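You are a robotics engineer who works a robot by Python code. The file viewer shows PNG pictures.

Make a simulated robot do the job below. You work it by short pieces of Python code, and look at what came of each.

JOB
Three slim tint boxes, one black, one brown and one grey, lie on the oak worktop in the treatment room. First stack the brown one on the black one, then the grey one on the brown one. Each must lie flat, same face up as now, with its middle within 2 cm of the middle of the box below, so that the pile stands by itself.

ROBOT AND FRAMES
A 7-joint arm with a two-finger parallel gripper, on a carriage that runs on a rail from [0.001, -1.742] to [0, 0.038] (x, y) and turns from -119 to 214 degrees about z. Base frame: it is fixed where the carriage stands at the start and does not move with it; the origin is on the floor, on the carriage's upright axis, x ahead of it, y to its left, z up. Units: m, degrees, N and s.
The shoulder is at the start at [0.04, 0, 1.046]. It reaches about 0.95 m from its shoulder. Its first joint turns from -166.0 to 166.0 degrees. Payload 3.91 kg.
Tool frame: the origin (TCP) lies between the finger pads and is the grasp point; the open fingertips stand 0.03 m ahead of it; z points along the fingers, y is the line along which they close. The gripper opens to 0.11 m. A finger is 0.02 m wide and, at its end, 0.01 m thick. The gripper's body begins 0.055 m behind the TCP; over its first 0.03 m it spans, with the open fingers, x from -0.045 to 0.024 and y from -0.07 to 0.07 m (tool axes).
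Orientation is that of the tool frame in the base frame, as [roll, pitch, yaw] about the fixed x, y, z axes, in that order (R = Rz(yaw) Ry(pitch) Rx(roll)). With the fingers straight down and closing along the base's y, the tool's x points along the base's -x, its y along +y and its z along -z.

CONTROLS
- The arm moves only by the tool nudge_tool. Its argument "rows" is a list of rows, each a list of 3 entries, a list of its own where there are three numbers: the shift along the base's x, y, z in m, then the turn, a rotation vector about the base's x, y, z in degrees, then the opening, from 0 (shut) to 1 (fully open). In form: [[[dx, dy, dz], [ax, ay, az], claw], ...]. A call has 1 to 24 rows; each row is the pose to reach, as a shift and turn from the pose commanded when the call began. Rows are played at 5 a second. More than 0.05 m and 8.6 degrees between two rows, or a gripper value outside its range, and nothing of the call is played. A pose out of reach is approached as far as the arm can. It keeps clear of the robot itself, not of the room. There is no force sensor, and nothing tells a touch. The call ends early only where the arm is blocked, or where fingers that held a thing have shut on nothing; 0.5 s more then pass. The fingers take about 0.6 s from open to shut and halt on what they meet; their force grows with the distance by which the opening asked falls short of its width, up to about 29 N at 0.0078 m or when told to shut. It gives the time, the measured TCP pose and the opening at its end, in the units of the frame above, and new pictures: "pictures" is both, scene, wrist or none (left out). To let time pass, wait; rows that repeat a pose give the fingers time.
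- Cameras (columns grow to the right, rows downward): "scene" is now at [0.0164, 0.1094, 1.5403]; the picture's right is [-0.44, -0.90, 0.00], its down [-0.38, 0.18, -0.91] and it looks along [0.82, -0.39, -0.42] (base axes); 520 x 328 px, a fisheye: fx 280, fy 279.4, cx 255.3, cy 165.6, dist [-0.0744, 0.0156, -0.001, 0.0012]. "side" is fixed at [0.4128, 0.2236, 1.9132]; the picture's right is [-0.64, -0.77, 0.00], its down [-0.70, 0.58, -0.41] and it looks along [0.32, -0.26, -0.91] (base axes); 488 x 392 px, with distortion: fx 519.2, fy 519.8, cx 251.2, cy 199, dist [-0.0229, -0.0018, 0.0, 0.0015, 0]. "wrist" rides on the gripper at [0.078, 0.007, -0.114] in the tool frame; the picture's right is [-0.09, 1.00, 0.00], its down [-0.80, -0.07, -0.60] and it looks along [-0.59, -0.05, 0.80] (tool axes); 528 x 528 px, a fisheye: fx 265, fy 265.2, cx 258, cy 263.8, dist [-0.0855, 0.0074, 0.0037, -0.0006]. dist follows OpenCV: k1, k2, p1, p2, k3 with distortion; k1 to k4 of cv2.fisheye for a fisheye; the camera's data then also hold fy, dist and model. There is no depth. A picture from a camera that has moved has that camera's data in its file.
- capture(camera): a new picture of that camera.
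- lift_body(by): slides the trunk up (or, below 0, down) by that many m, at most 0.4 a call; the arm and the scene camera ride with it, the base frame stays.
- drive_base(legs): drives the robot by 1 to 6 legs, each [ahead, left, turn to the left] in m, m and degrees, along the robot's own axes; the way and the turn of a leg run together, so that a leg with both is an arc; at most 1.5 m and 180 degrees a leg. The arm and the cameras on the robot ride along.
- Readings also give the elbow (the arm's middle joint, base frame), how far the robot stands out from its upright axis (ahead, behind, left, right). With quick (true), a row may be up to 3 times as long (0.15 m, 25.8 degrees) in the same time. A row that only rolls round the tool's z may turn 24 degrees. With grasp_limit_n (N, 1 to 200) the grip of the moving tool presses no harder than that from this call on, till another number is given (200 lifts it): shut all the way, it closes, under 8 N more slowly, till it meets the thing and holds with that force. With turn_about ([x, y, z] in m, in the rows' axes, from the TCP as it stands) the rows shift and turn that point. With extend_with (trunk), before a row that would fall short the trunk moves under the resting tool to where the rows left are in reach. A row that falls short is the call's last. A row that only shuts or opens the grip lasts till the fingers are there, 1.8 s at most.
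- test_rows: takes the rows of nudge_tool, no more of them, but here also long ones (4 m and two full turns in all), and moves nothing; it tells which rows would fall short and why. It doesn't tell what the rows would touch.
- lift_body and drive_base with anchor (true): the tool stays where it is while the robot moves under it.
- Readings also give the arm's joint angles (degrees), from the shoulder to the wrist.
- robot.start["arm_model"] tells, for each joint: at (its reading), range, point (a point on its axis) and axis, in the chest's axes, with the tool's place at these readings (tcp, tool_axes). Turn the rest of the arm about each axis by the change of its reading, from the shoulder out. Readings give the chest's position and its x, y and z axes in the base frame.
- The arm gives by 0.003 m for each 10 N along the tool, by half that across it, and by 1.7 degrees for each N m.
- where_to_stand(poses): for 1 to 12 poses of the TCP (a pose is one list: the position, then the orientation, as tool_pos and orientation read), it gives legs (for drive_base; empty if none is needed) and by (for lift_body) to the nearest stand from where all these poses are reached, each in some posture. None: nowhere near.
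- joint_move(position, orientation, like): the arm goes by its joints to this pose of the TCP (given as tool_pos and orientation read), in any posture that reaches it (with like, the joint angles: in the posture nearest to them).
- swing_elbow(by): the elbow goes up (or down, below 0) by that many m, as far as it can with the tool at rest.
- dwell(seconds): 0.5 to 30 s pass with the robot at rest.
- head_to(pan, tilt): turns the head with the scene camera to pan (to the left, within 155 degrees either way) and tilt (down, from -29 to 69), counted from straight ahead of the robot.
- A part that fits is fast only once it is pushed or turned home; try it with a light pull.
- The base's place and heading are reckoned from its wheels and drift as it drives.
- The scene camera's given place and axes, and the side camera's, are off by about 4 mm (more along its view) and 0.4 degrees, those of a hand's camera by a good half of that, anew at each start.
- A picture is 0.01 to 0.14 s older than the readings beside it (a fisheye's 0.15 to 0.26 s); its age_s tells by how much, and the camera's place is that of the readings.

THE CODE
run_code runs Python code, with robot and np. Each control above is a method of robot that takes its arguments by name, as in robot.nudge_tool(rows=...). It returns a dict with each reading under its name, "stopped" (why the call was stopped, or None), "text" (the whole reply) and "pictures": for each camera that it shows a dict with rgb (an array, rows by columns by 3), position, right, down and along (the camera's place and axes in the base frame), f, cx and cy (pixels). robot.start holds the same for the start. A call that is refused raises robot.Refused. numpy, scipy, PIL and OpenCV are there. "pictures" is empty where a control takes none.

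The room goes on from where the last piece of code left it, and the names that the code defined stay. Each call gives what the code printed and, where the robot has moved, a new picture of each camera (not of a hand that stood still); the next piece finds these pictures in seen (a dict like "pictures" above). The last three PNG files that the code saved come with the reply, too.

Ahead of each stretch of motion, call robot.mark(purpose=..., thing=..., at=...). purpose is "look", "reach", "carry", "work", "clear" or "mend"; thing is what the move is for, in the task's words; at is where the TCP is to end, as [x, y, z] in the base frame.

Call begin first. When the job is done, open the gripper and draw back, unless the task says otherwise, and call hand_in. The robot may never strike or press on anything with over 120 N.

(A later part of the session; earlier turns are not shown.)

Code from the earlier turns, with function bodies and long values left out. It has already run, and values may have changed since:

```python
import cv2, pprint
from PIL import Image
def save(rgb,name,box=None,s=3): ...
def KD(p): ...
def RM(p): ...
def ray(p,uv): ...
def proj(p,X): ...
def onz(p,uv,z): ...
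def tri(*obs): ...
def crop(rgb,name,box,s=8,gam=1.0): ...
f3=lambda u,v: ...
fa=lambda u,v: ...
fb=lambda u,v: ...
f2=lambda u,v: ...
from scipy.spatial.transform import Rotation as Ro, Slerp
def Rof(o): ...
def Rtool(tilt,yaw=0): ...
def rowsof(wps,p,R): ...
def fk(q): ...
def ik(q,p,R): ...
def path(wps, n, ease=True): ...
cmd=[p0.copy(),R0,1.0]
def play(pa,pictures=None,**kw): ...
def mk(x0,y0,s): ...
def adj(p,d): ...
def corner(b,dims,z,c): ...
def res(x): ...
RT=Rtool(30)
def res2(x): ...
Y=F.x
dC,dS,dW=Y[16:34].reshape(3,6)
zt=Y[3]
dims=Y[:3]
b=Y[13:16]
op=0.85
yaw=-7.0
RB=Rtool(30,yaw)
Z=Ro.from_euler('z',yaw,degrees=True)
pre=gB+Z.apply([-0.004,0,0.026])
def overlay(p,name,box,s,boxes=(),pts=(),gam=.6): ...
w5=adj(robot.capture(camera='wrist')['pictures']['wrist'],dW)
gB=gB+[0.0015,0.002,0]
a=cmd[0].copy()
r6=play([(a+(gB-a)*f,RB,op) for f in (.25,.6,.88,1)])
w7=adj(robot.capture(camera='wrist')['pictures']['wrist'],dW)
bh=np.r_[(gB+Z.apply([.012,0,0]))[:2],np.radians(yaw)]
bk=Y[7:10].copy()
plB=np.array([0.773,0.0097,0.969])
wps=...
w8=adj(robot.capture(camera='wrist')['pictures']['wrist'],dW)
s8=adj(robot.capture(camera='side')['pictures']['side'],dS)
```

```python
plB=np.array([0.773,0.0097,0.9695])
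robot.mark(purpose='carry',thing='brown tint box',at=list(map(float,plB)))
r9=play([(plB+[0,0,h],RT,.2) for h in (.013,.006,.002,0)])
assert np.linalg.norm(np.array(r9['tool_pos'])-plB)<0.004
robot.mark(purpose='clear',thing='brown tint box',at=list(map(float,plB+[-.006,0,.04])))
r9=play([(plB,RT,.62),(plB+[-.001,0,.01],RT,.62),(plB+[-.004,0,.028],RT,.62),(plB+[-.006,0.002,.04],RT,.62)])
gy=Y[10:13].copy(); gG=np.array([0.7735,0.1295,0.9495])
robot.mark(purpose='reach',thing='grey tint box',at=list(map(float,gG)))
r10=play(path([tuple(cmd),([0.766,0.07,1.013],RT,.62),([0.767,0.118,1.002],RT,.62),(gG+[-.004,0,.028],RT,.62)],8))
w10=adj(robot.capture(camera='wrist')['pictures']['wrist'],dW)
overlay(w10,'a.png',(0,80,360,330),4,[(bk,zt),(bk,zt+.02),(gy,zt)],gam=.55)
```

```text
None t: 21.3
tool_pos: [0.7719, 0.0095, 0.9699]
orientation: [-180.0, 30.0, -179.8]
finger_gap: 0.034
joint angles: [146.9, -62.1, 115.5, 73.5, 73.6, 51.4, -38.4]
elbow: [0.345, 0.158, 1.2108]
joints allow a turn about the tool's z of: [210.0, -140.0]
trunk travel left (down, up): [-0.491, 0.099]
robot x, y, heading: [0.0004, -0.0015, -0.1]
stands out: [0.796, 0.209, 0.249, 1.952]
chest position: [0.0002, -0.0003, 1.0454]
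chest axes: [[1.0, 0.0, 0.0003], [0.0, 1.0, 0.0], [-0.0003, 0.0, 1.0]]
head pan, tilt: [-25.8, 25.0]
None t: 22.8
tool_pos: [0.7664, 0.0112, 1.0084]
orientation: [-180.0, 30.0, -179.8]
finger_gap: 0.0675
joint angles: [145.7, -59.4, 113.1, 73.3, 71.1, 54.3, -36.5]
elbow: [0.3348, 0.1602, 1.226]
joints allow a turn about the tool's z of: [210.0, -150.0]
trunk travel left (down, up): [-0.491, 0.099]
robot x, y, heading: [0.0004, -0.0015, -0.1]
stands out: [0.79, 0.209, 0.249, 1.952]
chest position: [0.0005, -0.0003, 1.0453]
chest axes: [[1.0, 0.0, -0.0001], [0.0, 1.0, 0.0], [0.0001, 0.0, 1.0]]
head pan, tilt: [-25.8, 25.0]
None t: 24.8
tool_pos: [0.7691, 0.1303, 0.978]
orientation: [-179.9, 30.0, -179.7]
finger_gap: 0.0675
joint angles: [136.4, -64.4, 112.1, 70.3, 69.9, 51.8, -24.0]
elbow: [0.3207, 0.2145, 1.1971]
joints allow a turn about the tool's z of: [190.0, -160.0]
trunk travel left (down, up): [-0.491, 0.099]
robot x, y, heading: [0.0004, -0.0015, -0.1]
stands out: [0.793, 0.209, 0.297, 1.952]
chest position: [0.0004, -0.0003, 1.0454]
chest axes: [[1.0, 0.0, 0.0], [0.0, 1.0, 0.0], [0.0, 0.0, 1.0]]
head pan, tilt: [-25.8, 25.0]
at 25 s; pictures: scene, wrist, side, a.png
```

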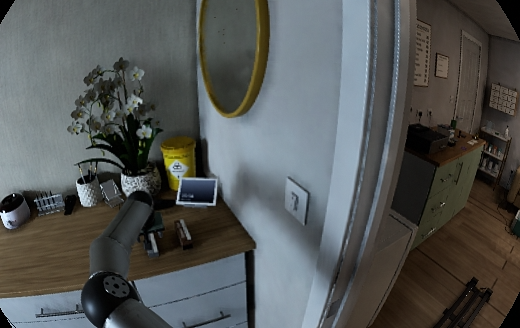

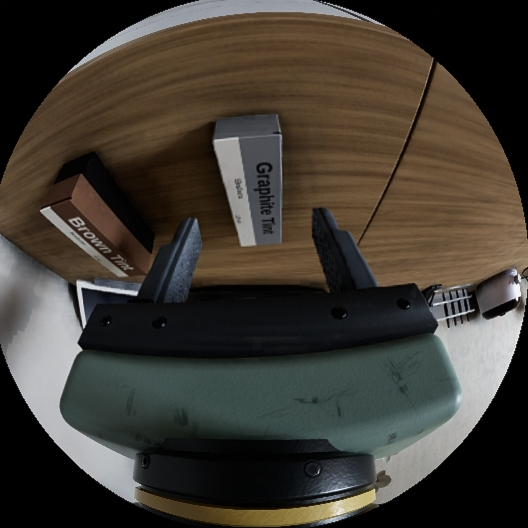

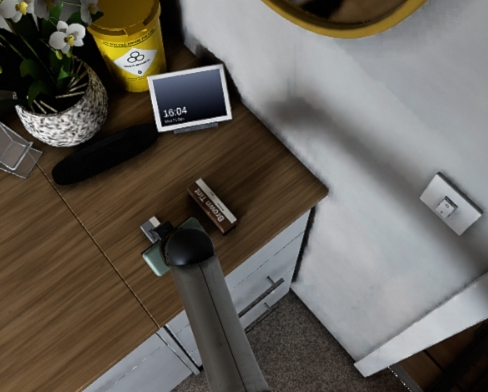

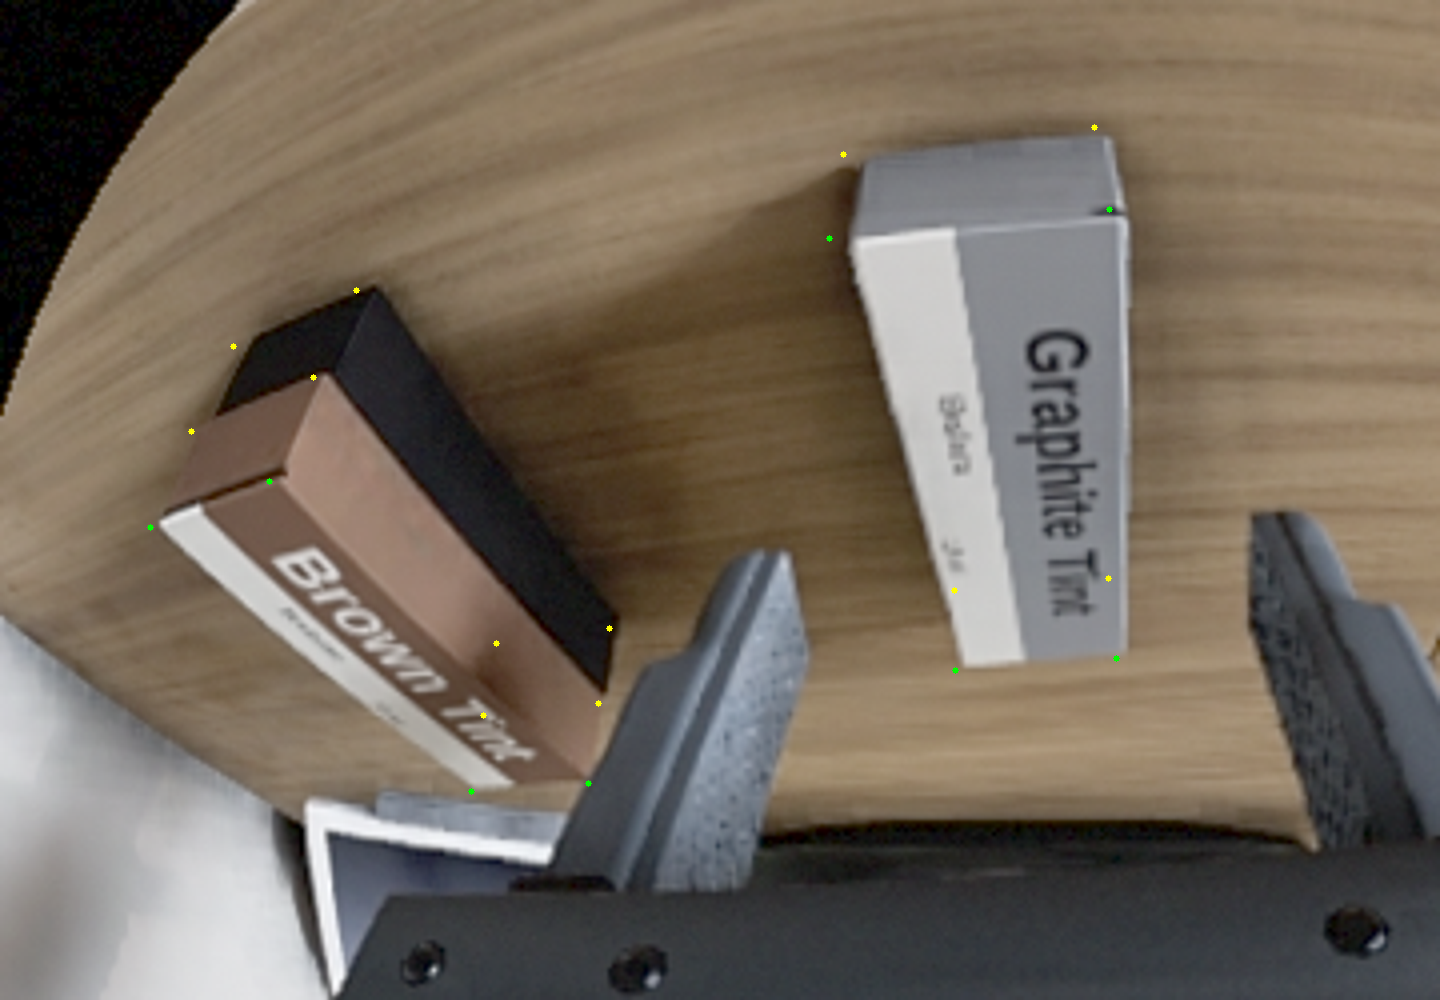

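```python
gG=np.array([0.7735,0.1305,0.948])
robot.mark(purpose='reach',thing='grey tint box',at=list(map(float,gG)))
a=cmd[0].copy()
r11=play([(a+(gG-a)*f,RT,.62) for f in (.25,.6,.88,1)])
if np.linalg.norm(np.array(r11['tool_pos'])-gG)<0.003:
    r12=play([(gG,RT,.2)],grasp_limit_n=15)
w12=adj(robot.capture(camera='wrist')['pictures']['wrist'],dW)
overlay(w12,'a.png',(0,80,360,330),4,[(bk,zt),(bk,zt+.02),(gy,zt)],gam=.55)
```

```text
None t: 25.9
tool_pos: [0.773, 0.1296, 0.9484]
orientation: [-180.0, 30.0, -179.8]
finger_gap: 0.0675
joint angles: [137.2, -66.6, 113.8, 70.1, 71.6, 49.6, -24.8]
elbow: [0.3248, 0.2165, 1.1829]
joints allow a turn about the tool's z of: [190.0, -160.0]
trunk travel left (down, up): [-0.491, 0.099]
robot x, y, heading: [0.0004, -0.0015, -0.1]
stands out: [0.798, 0.209, 0.297, 1.952]
chest position: [0.0004, -0.0003, 1.0454]
chest axes: [[1.0, 0.0, 0.0], [0.0, 1.0, 0.0], [0.0, 0.0, 1.0]]
head pan, tilt: [-25.8, 25.0]
None t: 27.7
tool_pos: [0.7729, 0.1296, 0.9483]
orientation: [-180.0, 30.0, -179.8]
finger_gap: 0.034
joint angles: [137.2, -66.6, 113.8, 70.1, 71.7, 49.6, -24.9]
elbow: [0.3248, 0.2165, 1.1829]
joints allow a turn about the tool's z of: [190.0, -160.0]
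trunk travel left (down, up): [-0.491, 0.099]
robot x, y, heading: [0.0004, -0.0015, -0.1]
stands out: [0.798, 0.209, 0.297, 1.952]
chest position: [0.0004, -0.0003, 1.0453]
chest axes: [[1.0, 0.0, 0.0], [0.0, 1.0, 0.0], [0.0, 0.0, 1.0]]
head pan, tilt: [-25.8, 25.0]
at 28 s; pictures: scene, wrist, side, a.png
```

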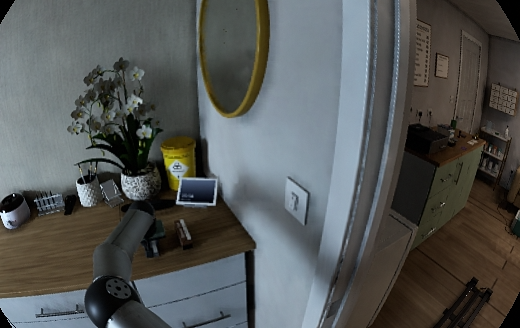

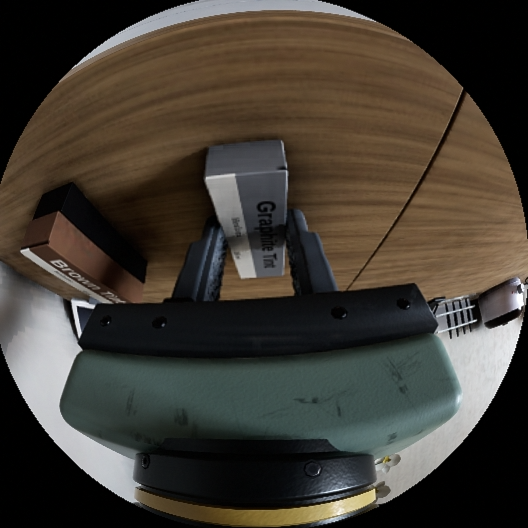

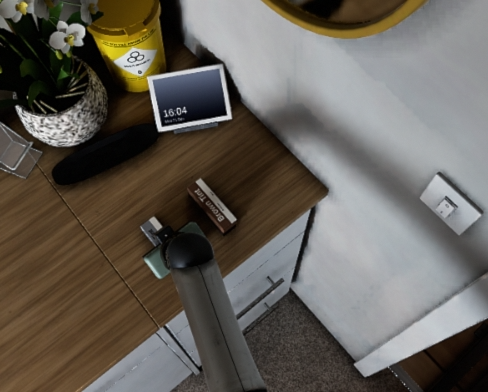

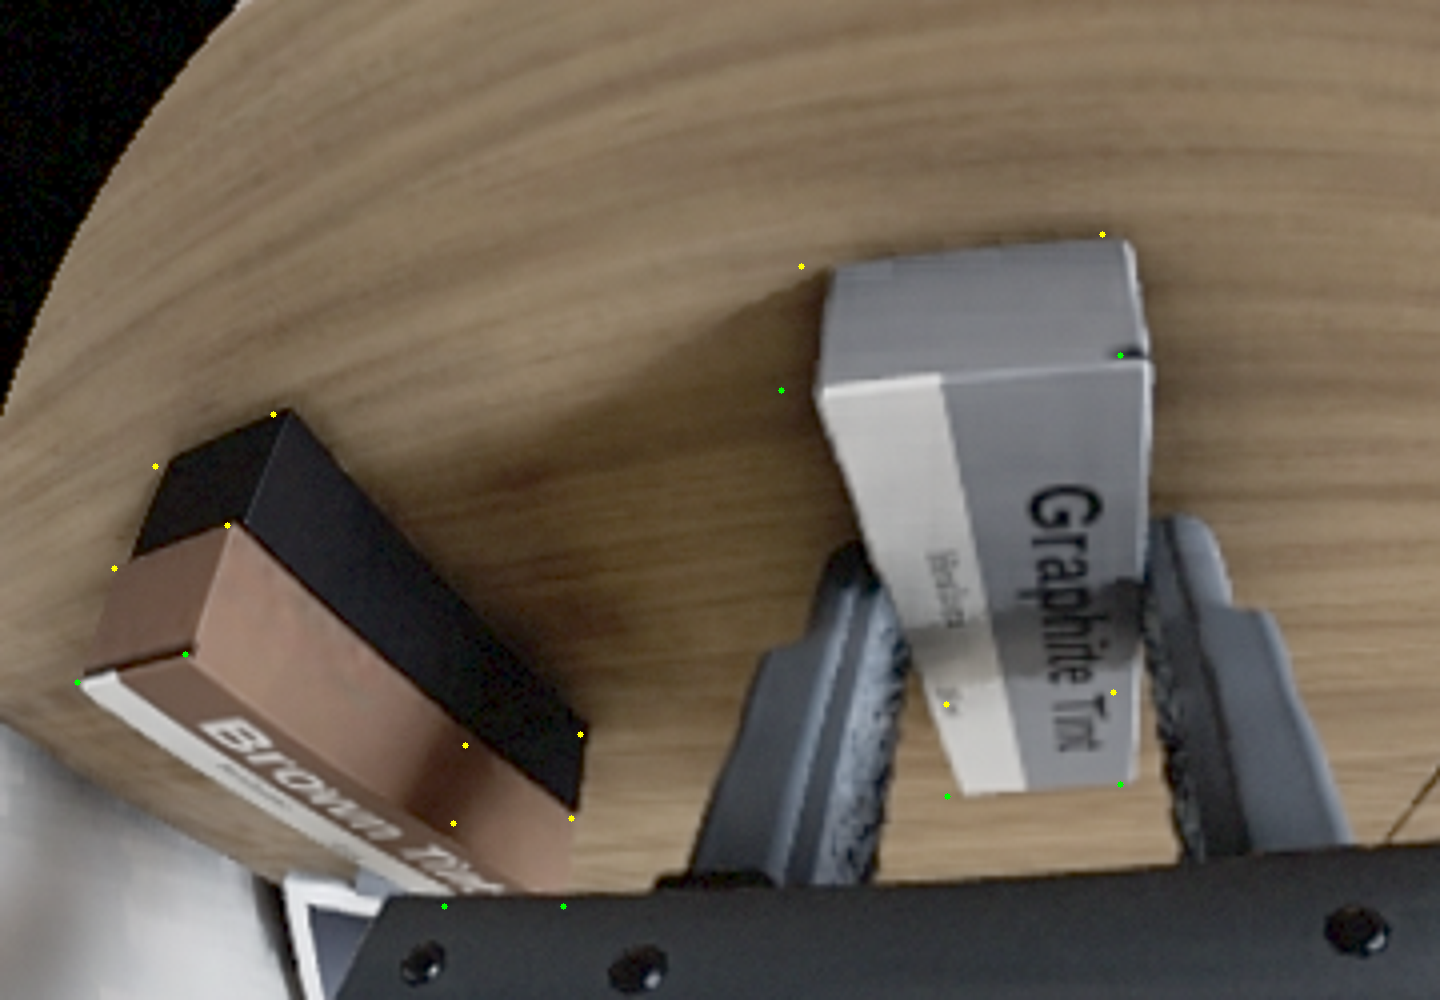

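```python
plG=np.array([0.7728,0.0097,0.989])
robot.mark(purpose='carry',thing='grey tint box',at=list(map(float,plG)))
wps=[tuple(cmd),(gG+[0,-.008,.042],RT,.2),([0.773,0.08,1.024],RT,.2),([0.773,0.025,1.025],RT,.2),(plG+[0,0,.02],RT,.2)]
r13=play(path(wps,11))
w13=adj(robot.capture(camera='wrist')['pictures']['wrist'],dW)
overlay(w13,'a.png',(140,60,360,310),5,[(bk,zt),(bk,zt+.02),(bk,zt+.06)],gam=.55)
```

```text
None t: 30.4
tool_pos: [0.7723, 0.0089, 1.008]
orientation: [-180.0, 30.0, -179.8]
finger_gap: 0.034
joint angles: [146.9, -60.2, 113.1, 71.4, 71.3, 54.9, -35.9]
elbow: [0.339, 0.1551, 1.2199]
joints allow a turn about the tool's z of: [210.0, -150.0]
trunk travel left (down, up): [-0.491, 0.099]
robot x, y, heading: [0.0004, -0.0015, -0.1]
stands out: [0.797, 0.209, 0.249, 1.952]
chest position: [0.0003, -0.0003, 1.0454]
chest axes: [[1.0, 0.0, 0.0001], [0.0, 1.0, 0.0], [-0.0001, 0.0, 1.0]]
head pan, tilt: [-25.8, 25.0]
at 30 s; pictures: scene, wrist, side, a.png
```

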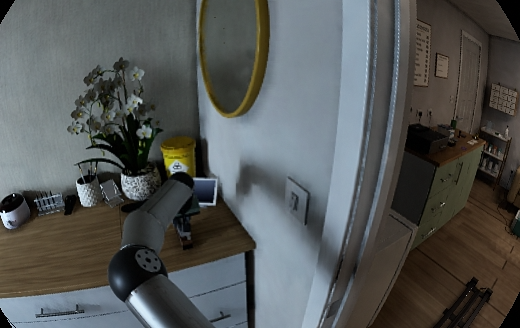

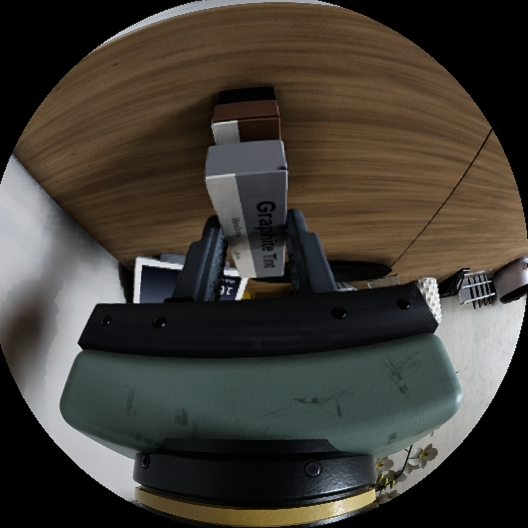

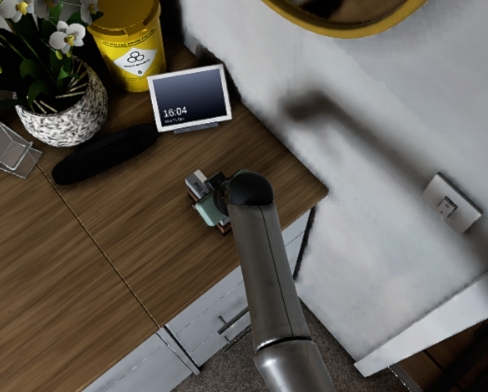

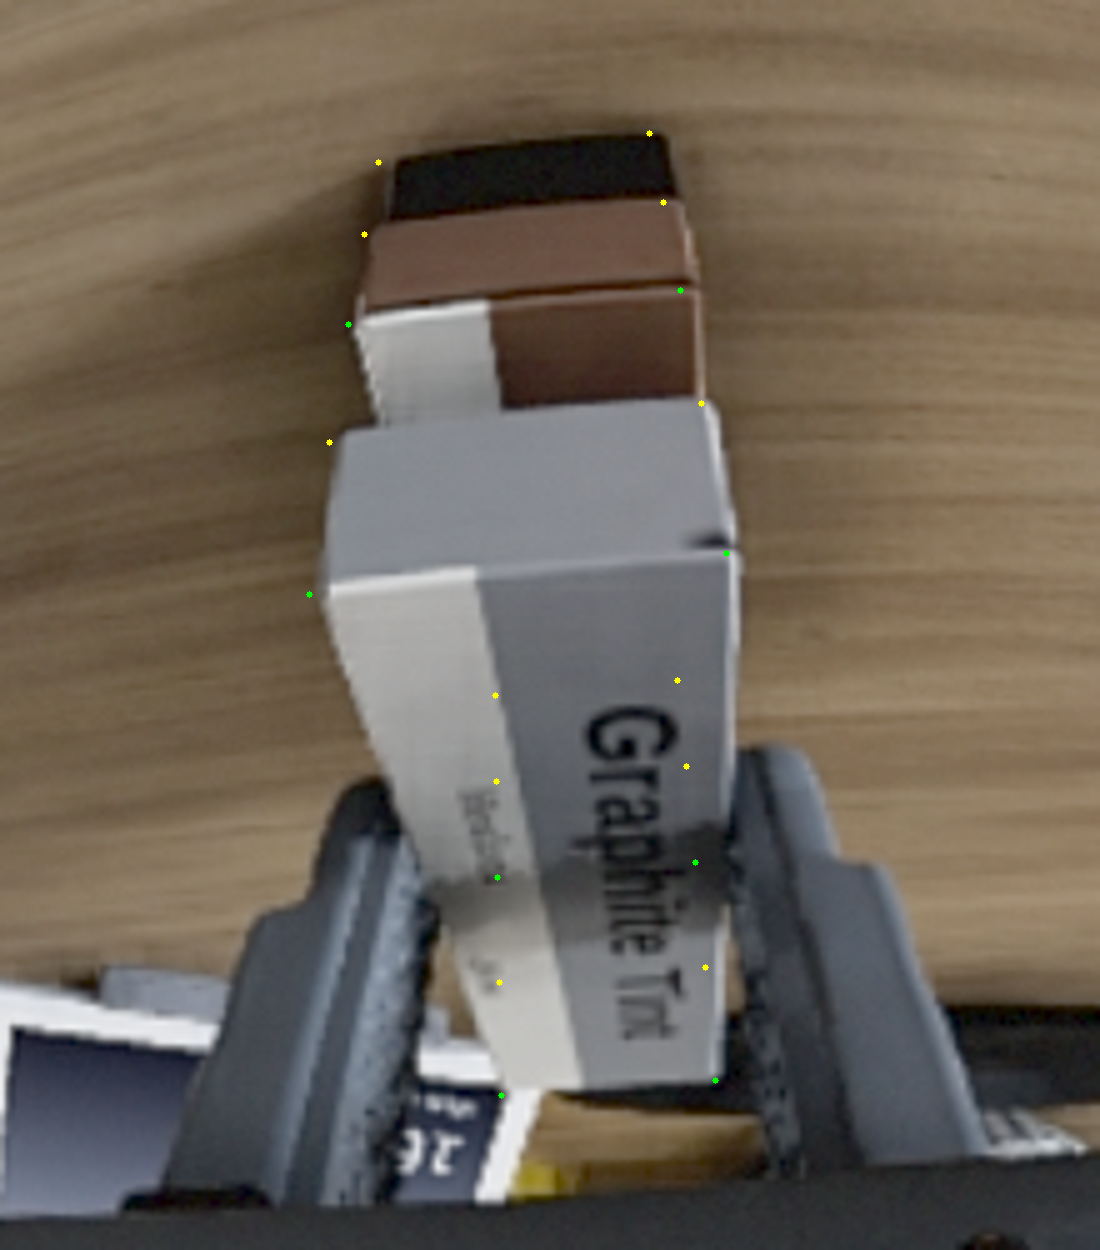

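```python
plG=np.array([0.7728,0.0099,0.9885])
robot.mark(purpose='carry',thing='grey tint box',at=list(map(float,plG)))
r14=play([(plG+[0,0,h],RT,.2) for h in (.013,.006,.002,0)])
assert np.linalg.norm(np.array(r14['tool_pos'])-plG)<0.004
end=np.array([0.66,0.01,1.10])
robot.mark(purpose='clear',thing='grey tint box',at=list(map(float,end)))
r15=play([(plG,RT,.62)]+path([(plG,RT,.62),(plG+[-.015,0,.045],RT,.8),(end,RT,1)],8))
w15=adj(robot.capture(camera='wrist')['pictures']['wrist'],dW)
s15=adj(robot.capture(camera='side')['pictures']['side'],dS)
st=[(bk,zt),(bk,zt+.02),(bk,zt+.04)]
overlay(w15,'a.png',(190,130,310,260),9,st,gam=.55)
overlay(s15,'b.png',(165,155,265,250),10,st)
```

```text
None t: 31.3
tool_pos: [0.7732, 0.0076, 0.9911]
orientation: [-179.9, 30.1, -179.8]
finger_gap: 0.034
joint angles: [146.7, -61.1, 114.0, 72.4, 72.4, 53.3, -37.0]
elbow: [0.3416, 0.1568, 1.2178]
joints allow a turn about the tool's z of: [210.0, -150.0]
trunk travel left (down, up): [-0.491, 0.099]
robot x, y, heading: [0.0004, -0.0015, -0.1]
stands out: [0.797, 0.209, 0.249, 1.952]
chest position: [0.0001, -0.0003, 1.0455]
chest axes: [[1.0, 0.0, 0.0003], [0.0, 1.0, 0.0], [-0.0003, 0.0, 1.0]]
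head pan, tilt: [-25.8, 25.0]
None t: 33.8
tool_pos: [0.6586, 0.0095, 1.0996]
orientation: [179.8, 30.1, -179.9]
finger_gap: 0.1077
joint angles: [129.9, -43.4, 102.6, 92.7, 62.5, 55.1, -40.4]
elbow: [0.2407, 0.1811, 1.3157]
joints allow a turn about the tool's z of: [220.0, -150.0]
trunk travel left (down, up): [-0.491, 0.099]
robot x, y, heading: [0.0004, -0.0015, -0.1]
stands out: [0.683, 0.209, 0.265, 1.952]
chest position: [0.0005, -0.0003, 1.0452]
chest axes: [[1.0, 0.0, -0.0001], [0.0, 1.0, 0.0], [0.0001, 0.0, 1.0]]
head pan, tilt: [-25.8, 25.0]
at 34 s; pictures: scene, wrist, side, a.png, b.png
```

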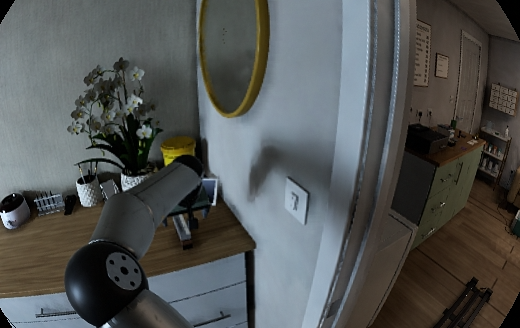

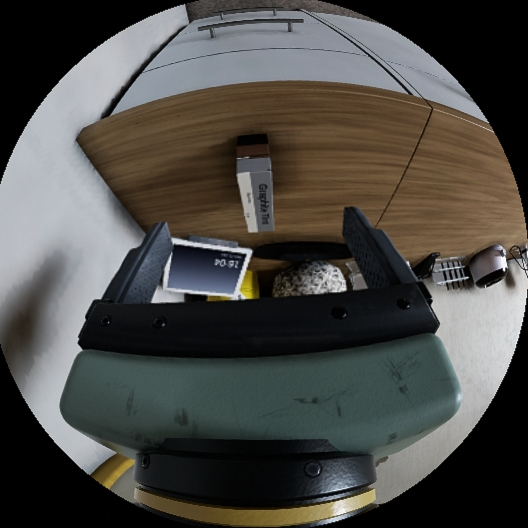

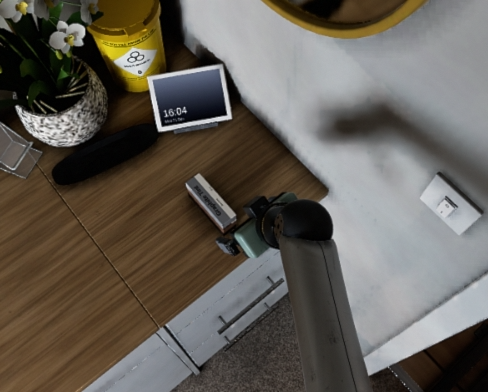

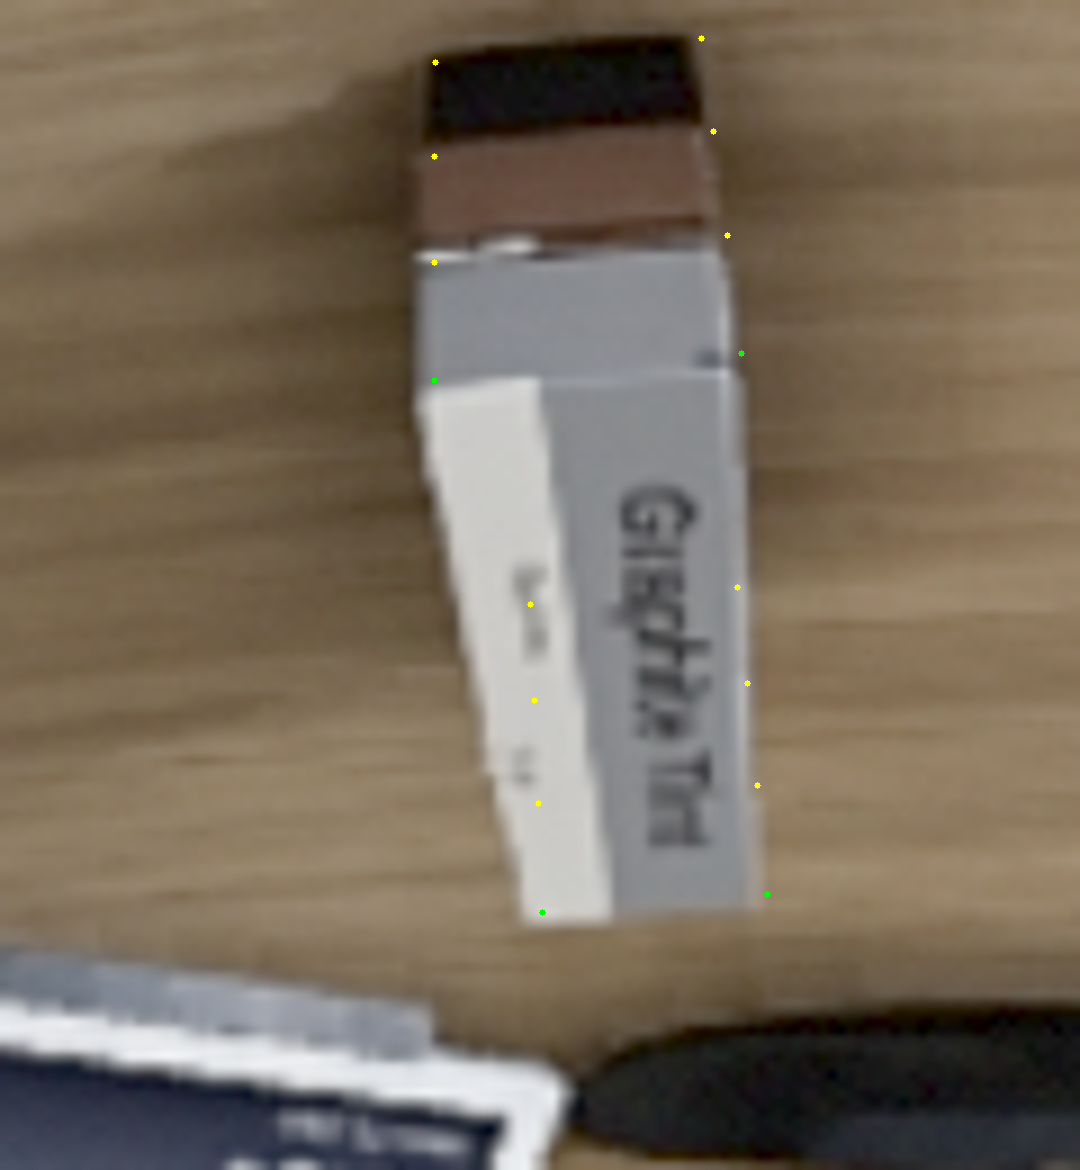

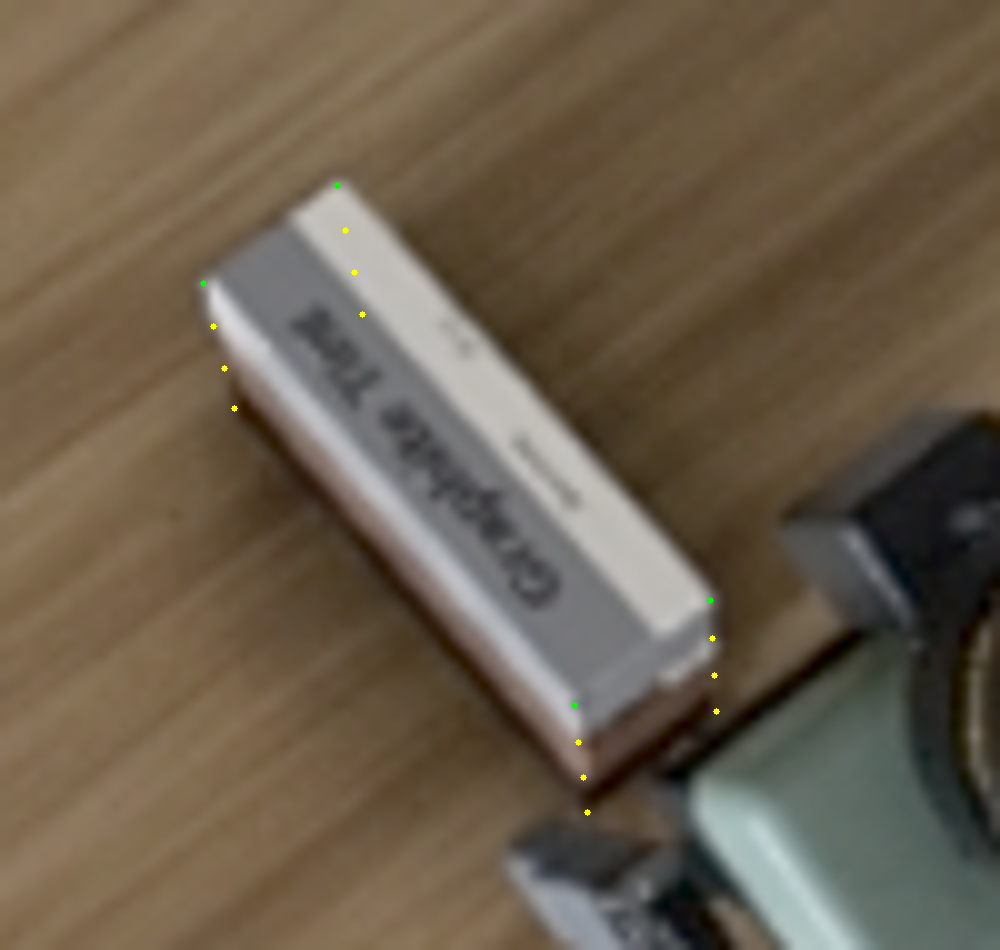

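Request:
hand_in()

```text
Handed in.
```

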